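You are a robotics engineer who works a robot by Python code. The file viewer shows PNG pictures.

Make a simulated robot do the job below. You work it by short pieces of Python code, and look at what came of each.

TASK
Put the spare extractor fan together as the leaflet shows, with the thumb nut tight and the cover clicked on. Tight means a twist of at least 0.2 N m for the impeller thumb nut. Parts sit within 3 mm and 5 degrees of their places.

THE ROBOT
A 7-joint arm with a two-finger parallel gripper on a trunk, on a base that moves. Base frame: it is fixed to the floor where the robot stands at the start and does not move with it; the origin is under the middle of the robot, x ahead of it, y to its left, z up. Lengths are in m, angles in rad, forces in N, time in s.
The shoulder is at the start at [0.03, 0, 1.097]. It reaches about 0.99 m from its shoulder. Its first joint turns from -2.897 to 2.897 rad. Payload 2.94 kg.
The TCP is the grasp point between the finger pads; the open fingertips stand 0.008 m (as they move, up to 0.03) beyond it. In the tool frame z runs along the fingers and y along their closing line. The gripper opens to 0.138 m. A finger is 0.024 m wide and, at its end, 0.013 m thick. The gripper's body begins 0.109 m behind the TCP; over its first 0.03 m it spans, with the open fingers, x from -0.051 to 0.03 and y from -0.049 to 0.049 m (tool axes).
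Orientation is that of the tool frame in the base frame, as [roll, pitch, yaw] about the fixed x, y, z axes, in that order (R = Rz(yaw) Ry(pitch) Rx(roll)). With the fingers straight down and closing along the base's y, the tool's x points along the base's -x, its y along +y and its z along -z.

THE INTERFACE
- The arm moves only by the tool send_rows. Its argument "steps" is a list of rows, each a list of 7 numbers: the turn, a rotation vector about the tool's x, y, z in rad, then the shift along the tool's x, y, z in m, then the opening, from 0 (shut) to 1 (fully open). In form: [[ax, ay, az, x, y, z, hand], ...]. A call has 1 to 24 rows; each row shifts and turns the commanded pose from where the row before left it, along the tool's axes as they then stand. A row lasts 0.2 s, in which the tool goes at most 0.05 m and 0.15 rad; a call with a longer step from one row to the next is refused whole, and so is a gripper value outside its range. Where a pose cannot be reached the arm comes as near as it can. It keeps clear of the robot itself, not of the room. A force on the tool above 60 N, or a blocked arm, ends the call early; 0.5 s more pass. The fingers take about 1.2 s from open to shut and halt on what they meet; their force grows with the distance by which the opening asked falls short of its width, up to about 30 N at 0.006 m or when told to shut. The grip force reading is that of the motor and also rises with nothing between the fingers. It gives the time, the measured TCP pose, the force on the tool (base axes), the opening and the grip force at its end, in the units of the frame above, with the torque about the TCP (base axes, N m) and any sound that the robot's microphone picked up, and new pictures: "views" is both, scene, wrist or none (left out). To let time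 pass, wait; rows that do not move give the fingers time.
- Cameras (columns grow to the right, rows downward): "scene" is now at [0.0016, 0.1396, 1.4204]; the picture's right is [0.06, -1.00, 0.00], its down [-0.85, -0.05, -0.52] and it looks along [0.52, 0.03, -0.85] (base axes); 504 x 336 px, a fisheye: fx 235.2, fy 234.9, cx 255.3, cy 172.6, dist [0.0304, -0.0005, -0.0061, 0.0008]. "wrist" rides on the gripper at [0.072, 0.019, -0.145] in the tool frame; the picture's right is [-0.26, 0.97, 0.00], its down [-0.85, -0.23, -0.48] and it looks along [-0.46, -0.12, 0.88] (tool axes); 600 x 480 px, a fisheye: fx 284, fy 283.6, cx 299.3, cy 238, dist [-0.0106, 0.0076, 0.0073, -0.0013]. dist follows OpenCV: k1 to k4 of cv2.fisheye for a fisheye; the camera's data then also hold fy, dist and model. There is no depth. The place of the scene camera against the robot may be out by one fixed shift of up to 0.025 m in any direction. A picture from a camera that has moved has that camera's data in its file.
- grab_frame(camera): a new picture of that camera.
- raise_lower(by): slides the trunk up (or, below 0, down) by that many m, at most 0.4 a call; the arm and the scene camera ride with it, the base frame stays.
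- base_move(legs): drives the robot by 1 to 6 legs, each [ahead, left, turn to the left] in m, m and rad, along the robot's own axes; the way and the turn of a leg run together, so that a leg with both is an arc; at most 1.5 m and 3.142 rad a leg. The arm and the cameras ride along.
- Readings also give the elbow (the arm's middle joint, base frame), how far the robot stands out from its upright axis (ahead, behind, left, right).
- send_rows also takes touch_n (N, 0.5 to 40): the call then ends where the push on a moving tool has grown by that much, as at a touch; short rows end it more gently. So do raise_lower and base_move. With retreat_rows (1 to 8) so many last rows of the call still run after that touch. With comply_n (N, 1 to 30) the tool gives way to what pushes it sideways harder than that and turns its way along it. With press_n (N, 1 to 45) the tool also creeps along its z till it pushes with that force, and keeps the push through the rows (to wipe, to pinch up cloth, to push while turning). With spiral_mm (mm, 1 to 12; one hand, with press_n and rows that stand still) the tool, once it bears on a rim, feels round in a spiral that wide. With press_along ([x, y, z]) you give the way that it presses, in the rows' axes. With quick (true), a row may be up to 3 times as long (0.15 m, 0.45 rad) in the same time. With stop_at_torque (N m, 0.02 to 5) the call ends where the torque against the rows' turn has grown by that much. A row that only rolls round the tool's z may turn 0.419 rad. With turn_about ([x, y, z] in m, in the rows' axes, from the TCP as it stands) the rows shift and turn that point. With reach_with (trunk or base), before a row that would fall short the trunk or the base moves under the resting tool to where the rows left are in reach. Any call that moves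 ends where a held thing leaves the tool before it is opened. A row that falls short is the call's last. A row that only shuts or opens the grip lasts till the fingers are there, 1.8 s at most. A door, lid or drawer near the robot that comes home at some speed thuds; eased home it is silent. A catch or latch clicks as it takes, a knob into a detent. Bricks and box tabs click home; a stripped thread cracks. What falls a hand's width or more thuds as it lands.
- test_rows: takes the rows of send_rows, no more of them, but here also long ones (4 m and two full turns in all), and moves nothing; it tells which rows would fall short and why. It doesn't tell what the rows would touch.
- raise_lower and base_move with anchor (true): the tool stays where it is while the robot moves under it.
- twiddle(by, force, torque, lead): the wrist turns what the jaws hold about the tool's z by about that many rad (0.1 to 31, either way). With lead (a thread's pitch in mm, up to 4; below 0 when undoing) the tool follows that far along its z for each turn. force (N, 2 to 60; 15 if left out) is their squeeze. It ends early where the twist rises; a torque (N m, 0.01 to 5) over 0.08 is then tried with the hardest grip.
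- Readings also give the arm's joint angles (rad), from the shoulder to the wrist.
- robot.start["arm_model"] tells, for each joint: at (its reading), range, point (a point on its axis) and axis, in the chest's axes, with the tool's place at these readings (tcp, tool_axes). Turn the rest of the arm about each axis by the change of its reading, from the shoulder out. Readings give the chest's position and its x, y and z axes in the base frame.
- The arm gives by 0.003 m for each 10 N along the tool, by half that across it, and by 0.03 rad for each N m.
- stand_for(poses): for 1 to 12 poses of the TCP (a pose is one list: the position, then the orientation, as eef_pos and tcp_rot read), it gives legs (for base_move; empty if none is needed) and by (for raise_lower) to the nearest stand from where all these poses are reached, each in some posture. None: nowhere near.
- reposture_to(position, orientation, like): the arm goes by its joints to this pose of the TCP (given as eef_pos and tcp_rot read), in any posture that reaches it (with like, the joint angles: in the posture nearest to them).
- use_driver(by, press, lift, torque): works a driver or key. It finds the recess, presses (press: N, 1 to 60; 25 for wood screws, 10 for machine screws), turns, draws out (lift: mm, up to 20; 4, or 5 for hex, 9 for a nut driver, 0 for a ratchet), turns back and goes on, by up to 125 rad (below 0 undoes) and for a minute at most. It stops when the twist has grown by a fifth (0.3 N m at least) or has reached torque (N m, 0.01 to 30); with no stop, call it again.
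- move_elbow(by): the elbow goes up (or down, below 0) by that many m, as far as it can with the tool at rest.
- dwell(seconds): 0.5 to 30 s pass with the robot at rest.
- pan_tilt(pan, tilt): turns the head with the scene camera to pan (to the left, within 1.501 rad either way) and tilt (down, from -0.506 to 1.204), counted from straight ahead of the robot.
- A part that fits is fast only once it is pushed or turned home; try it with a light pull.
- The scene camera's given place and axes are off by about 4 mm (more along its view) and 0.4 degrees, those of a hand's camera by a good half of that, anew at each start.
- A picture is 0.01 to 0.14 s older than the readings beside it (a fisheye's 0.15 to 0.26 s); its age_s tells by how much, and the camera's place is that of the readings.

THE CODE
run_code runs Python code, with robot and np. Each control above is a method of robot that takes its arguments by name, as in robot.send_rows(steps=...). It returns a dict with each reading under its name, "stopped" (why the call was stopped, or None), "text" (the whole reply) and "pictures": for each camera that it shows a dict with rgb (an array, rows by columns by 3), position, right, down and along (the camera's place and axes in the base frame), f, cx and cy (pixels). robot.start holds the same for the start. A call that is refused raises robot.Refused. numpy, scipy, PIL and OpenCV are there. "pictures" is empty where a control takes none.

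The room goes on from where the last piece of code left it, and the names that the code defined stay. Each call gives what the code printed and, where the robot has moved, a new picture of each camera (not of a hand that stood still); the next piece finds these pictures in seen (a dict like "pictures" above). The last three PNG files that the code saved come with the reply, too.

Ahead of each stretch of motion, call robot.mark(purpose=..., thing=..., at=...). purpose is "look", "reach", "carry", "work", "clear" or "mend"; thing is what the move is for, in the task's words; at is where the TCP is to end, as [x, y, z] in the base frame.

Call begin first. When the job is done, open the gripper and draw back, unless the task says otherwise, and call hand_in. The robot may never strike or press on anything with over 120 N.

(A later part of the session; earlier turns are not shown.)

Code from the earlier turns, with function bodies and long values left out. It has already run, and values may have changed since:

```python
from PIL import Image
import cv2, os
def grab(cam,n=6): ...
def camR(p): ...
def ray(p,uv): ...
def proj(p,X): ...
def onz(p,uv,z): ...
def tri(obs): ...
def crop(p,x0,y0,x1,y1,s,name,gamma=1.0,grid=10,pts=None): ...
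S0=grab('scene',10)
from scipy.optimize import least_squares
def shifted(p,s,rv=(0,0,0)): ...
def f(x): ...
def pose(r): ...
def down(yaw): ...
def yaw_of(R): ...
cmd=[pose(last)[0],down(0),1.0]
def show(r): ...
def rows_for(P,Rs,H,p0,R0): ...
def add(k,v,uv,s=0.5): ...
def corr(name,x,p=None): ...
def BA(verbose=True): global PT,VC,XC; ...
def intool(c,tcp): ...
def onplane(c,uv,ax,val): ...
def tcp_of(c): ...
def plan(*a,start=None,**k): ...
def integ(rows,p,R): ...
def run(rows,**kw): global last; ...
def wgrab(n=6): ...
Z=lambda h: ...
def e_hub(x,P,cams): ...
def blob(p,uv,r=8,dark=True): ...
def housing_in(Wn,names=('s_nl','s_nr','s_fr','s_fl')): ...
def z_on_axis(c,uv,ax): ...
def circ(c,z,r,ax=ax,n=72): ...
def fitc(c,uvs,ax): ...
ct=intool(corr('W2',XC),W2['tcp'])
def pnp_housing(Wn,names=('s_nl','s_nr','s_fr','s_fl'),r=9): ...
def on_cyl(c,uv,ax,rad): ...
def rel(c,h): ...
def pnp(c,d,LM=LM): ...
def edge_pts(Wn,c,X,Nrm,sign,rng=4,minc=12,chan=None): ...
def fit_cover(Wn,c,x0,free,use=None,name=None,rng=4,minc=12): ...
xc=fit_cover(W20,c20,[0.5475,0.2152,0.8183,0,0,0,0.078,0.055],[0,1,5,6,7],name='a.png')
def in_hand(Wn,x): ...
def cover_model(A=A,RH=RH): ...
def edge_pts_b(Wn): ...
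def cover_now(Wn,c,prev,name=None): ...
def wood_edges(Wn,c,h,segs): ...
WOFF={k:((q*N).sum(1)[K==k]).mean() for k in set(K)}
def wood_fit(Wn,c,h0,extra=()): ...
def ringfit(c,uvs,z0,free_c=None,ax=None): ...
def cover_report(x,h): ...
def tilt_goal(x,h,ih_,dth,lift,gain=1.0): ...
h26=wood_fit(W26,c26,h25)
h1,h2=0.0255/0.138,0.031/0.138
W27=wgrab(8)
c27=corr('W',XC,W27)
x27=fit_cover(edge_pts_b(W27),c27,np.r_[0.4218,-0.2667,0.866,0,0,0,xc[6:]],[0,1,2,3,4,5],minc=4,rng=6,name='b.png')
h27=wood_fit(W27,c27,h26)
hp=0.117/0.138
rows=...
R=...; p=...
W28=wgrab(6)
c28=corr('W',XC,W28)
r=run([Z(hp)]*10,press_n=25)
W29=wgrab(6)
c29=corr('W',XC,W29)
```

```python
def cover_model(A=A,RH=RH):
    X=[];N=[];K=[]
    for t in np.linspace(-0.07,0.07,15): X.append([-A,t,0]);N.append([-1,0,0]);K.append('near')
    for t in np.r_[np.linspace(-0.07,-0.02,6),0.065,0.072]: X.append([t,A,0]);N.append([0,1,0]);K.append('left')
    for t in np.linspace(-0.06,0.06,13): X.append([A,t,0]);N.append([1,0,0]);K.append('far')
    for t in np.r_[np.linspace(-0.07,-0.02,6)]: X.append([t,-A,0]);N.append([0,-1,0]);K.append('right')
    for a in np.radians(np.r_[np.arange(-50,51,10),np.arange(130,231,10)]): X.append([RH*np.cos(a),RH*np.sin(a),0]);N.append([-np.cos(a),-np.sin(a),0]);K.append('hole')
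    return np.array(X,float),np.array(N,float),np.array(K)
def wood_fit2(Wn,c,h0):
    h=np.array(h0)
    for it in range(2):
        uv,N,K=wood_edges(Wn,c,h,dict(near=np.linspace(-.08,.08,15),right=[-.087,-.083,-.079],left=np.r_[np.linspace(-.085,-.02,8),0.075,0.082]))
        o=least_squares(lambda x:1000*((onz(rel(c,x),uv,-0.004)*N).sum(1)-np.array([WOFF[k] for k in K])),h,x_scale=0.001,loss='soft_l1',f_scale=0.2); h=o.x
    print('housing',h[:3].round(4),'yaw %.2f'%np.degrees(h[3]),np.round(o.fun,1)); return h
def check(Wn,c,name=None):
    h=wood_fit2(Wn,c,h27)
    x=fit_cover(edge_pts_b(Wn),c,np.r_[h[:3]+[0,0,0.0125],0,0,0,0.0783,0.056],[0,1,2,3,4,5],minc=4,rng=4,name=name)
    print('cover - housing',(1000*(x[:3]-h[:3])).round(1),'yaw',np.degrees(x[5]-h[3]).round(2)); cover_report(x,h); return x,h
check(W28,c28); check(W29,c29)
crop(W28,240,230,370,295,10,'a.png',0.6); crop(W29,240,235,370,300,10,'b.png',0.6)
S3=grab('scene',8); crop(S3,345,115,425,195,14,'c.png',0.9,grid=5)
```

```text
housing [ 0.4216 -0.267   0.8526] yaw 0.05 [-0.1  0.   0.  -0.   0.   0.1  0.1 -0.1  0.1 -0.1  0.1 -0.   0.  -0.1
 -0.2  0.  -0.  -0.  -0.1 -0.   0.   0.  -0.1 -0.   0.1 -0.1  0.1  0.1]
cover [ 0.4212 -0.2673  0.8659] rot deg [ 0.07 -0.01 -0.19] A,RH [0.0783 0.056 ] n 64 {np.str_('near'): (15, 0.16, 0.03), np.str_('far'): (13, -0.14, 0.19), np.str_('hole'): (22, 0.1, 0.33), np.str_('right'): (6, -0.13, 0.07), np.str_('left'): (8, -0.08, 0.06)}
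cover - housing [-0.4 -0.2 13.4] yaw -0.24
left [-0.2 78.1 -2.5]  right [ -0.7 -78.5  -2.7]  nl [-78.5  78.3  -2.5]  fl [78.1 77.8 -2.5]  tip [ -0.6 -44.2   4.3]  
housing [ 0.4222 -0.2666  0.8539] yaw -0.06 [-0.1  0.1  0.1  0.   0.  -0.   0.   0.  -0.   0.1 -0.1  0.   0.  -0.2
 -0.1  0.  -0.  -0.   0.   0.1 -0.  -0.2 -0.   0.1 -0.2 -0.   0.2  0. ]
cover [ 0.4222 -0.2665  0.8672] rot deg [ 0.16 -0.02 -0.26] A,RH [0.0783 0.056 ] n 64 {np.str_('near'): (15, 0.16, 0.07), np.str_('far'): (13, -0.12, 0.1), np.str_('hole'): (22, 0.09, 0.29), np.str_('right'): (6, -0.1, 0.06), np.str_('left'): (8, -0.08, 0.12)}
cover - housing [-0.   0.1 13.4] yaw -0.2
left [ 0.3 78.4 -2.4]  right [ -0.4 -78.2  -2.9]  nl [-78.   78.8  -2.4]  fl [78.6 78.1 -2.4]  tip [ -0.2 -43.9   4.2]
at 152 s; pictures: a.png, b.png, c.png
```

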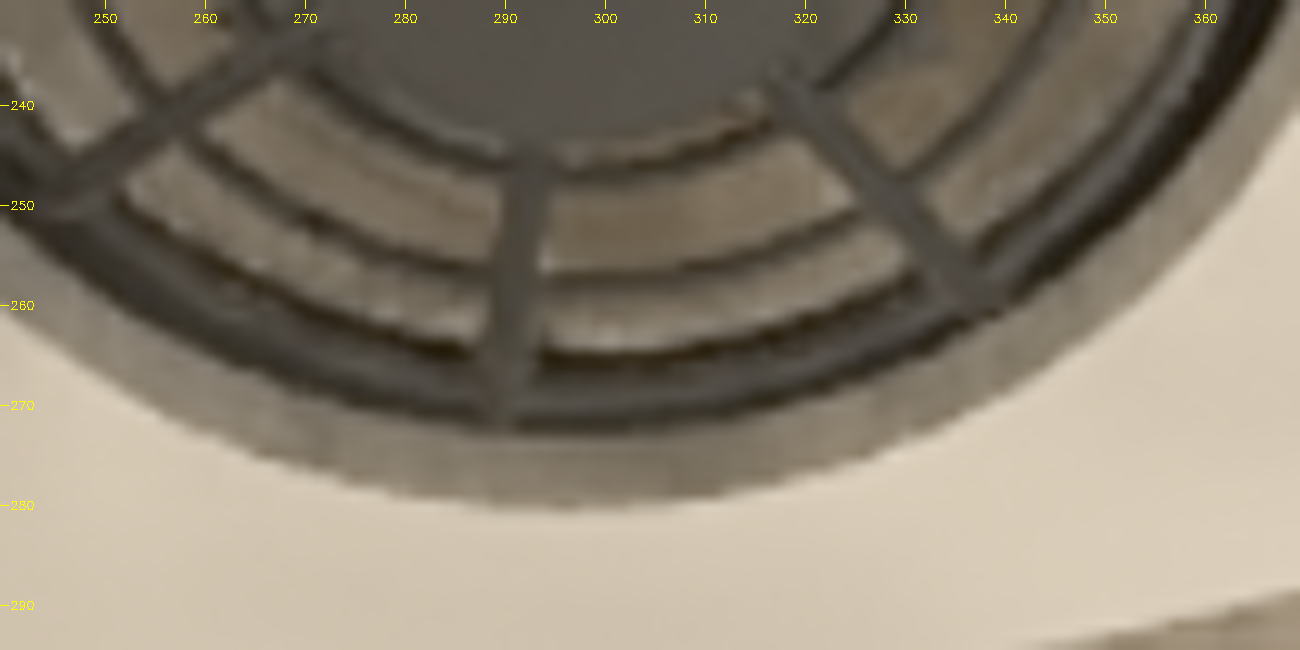

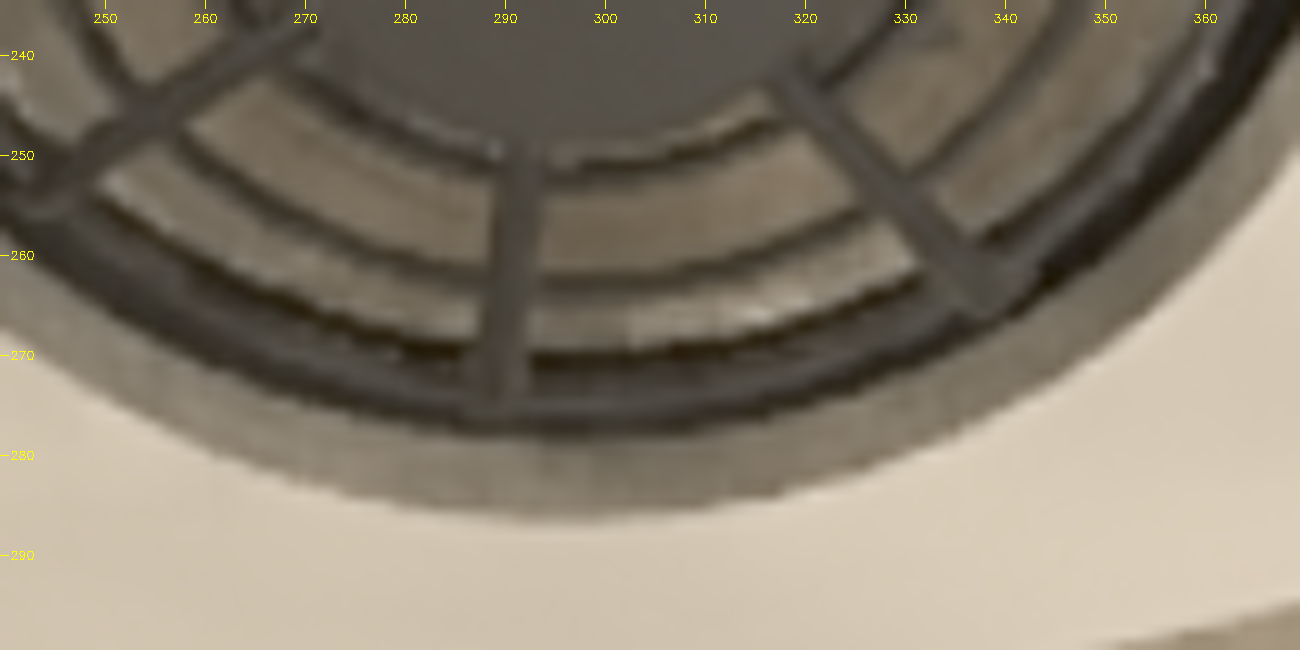

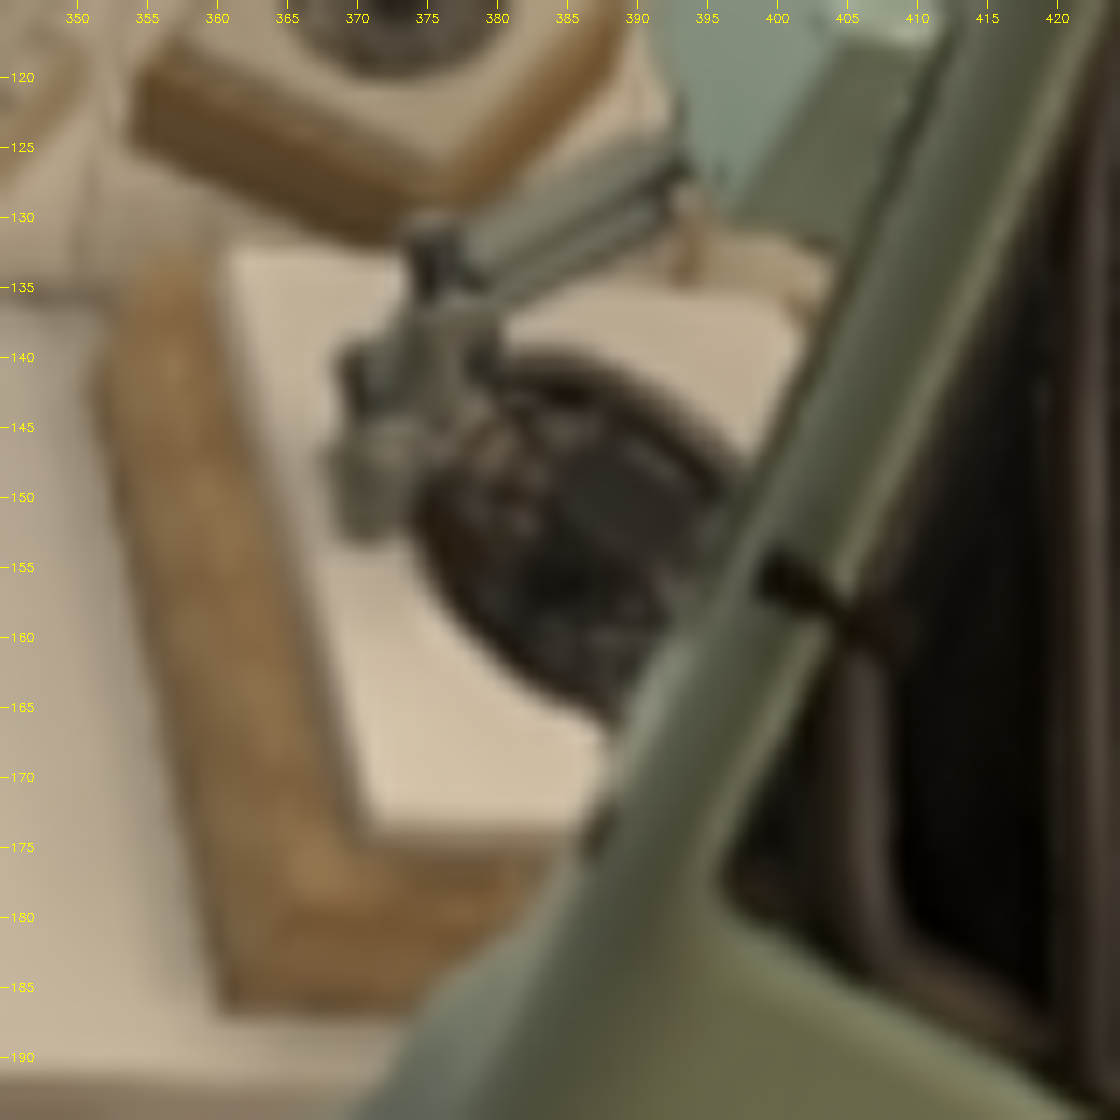

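```python
cmd[0]=np.array([0.4214,-0.2668,0.879]); cmd[1]=down(0)
robot.mark(purpose='clear',thing='cover',at=[0.38,-0.267,1.0])
r=run(plan([0.38,-0.2668,1.0],down(0),1.0,via=[[0.4214,-0.2668,0.97]],v=0.03,hspan=(0.2,0.9))+[Z(1.0)])
W30=wgrab(8); c30=corr('W',XC,W30)
crop(W30,200,150,400,340,6,'a.png',0.8,grid=20)
x30,h30=check(W30,c30)
S4=grab('scene',8)
Image.fromarray(np.hstack([cv2.resize(S0['rgb'][30:210,190:504],None,fx=2.5,fy=2.5),cv2.resize(S4['rgb'][30:210,190:504],None,fx=2.5,fy=2.5)])).save('b.png')
```

```text
t 153.7 pos [ 0.3815 -0.2635  0.9922] yaw -0.0 z [ 0.008 -0.004 -1.   ] F [0.4, -1.0, -0.6] M [0.0, -0.01, 0.01] w 0.138 gf 0.0 stop None
   cmd [ 0.38   -0.2668  1.    ] yaw -0.0
   > joints allow a turn about the tool's z of: [4.538, -2.443]
wgrab tcp [ 0.3817 -0.2648  0.9946] yaw 0.09 [ 0.0082 -0.0022 -1.    ]
housing [ 0.4182 -0.2668  0.8533] yaw 0.00 [-1.4 -0.1  0.  -0.   0.1  0.1  0.  -0.   0.2  0.  -0.   0.1  0.   0.
 -0.5 -0.3  0.   0.2  0.   0.2  0.2  0.1 -0.2 -0.2 -0.1 -0.  -0.3  0.6]
cover [ 0.4214 -0.2668  0.8669] rot deg [ 0.21  0.05 -0.29] A,RH [0.0783 0.056 ] n 64 {np.str_('near'): (15, 0.72, 0.64), np.str_('far'): (13, -0.13, 0.16), np.str_('hole'): (22, -0.12, 0.4), np.str_('right'): (6, -0.05, 0.1), np.str_('left'): (8, -0.05, 0.16)}
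cover - housing [ 3.3 -0.  13.7] yaw -0.3
left [ 3.6 78.3 -2.1]  right [  2.8 -78.3  -2.6]  nl [-74.7  78.7  -2. ]  fl [81.9 77.9 -2.1]  tip [  3.  -44.    4.5]
at 154 s; pictures: scene, wrist, a.png, b.png
```

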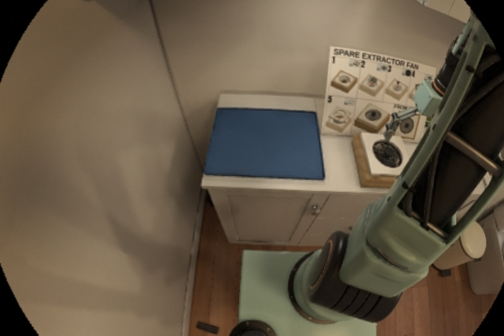

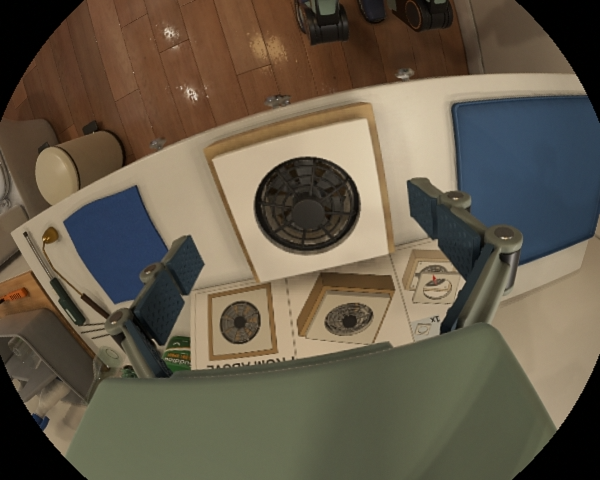

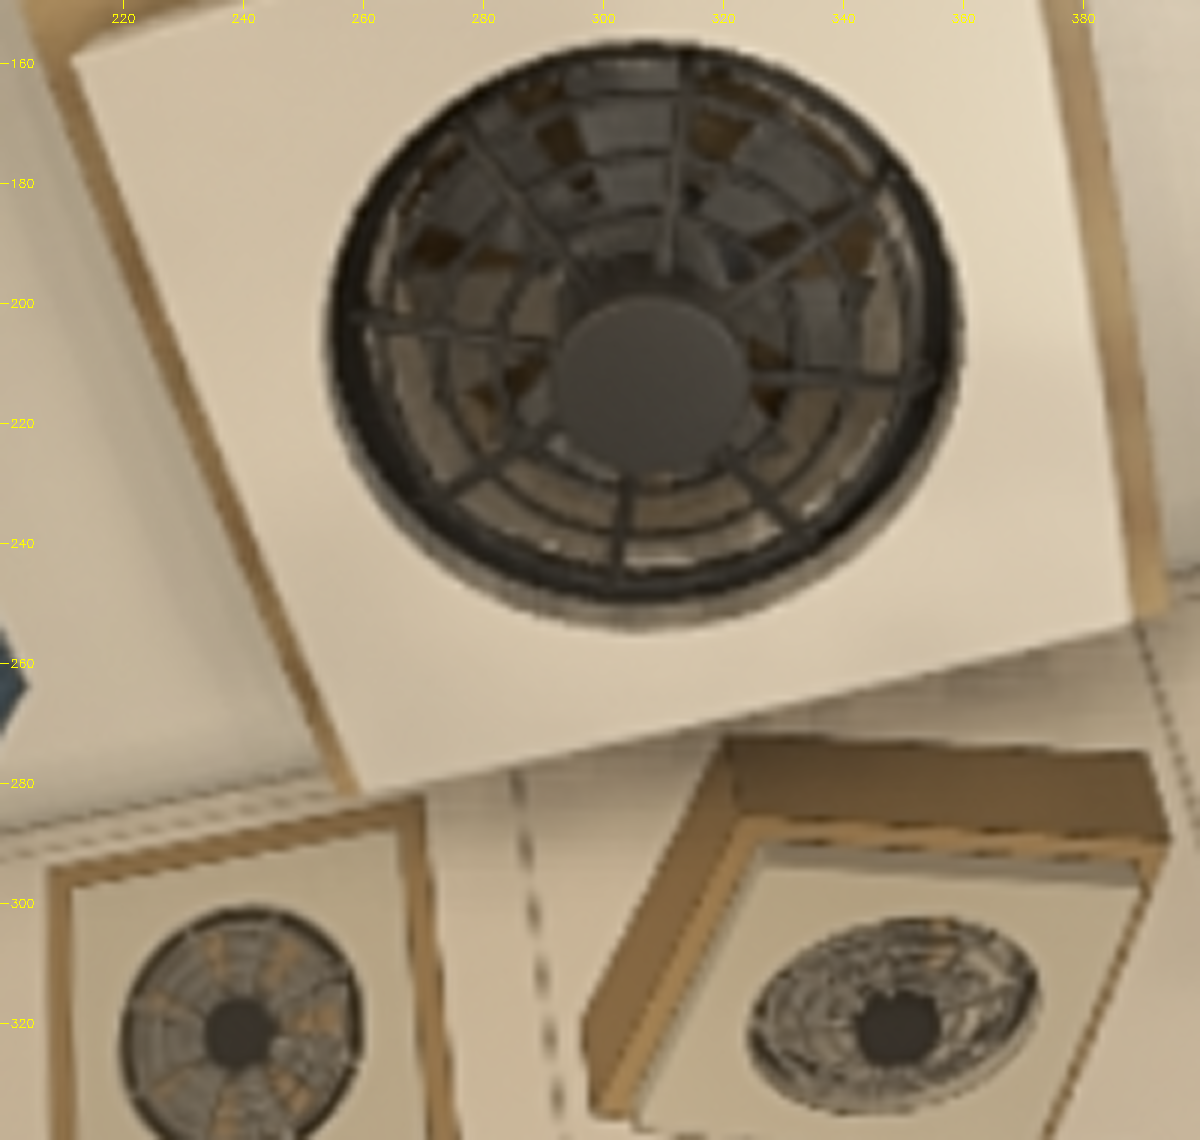

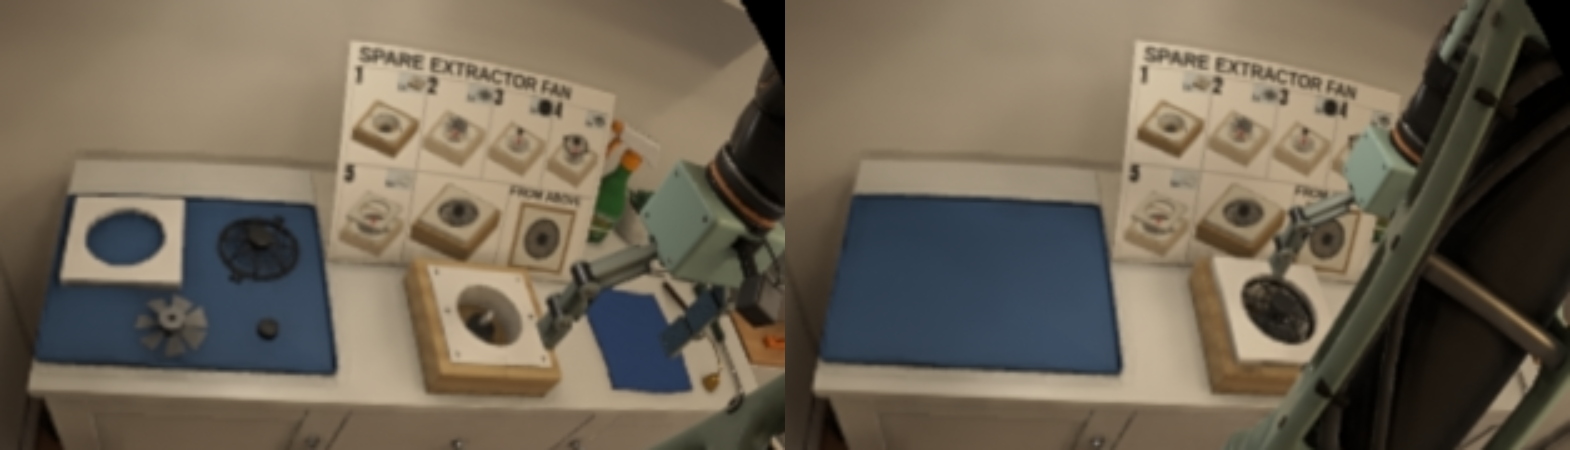

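Request:
hand_in()

```text
Handed in.
```

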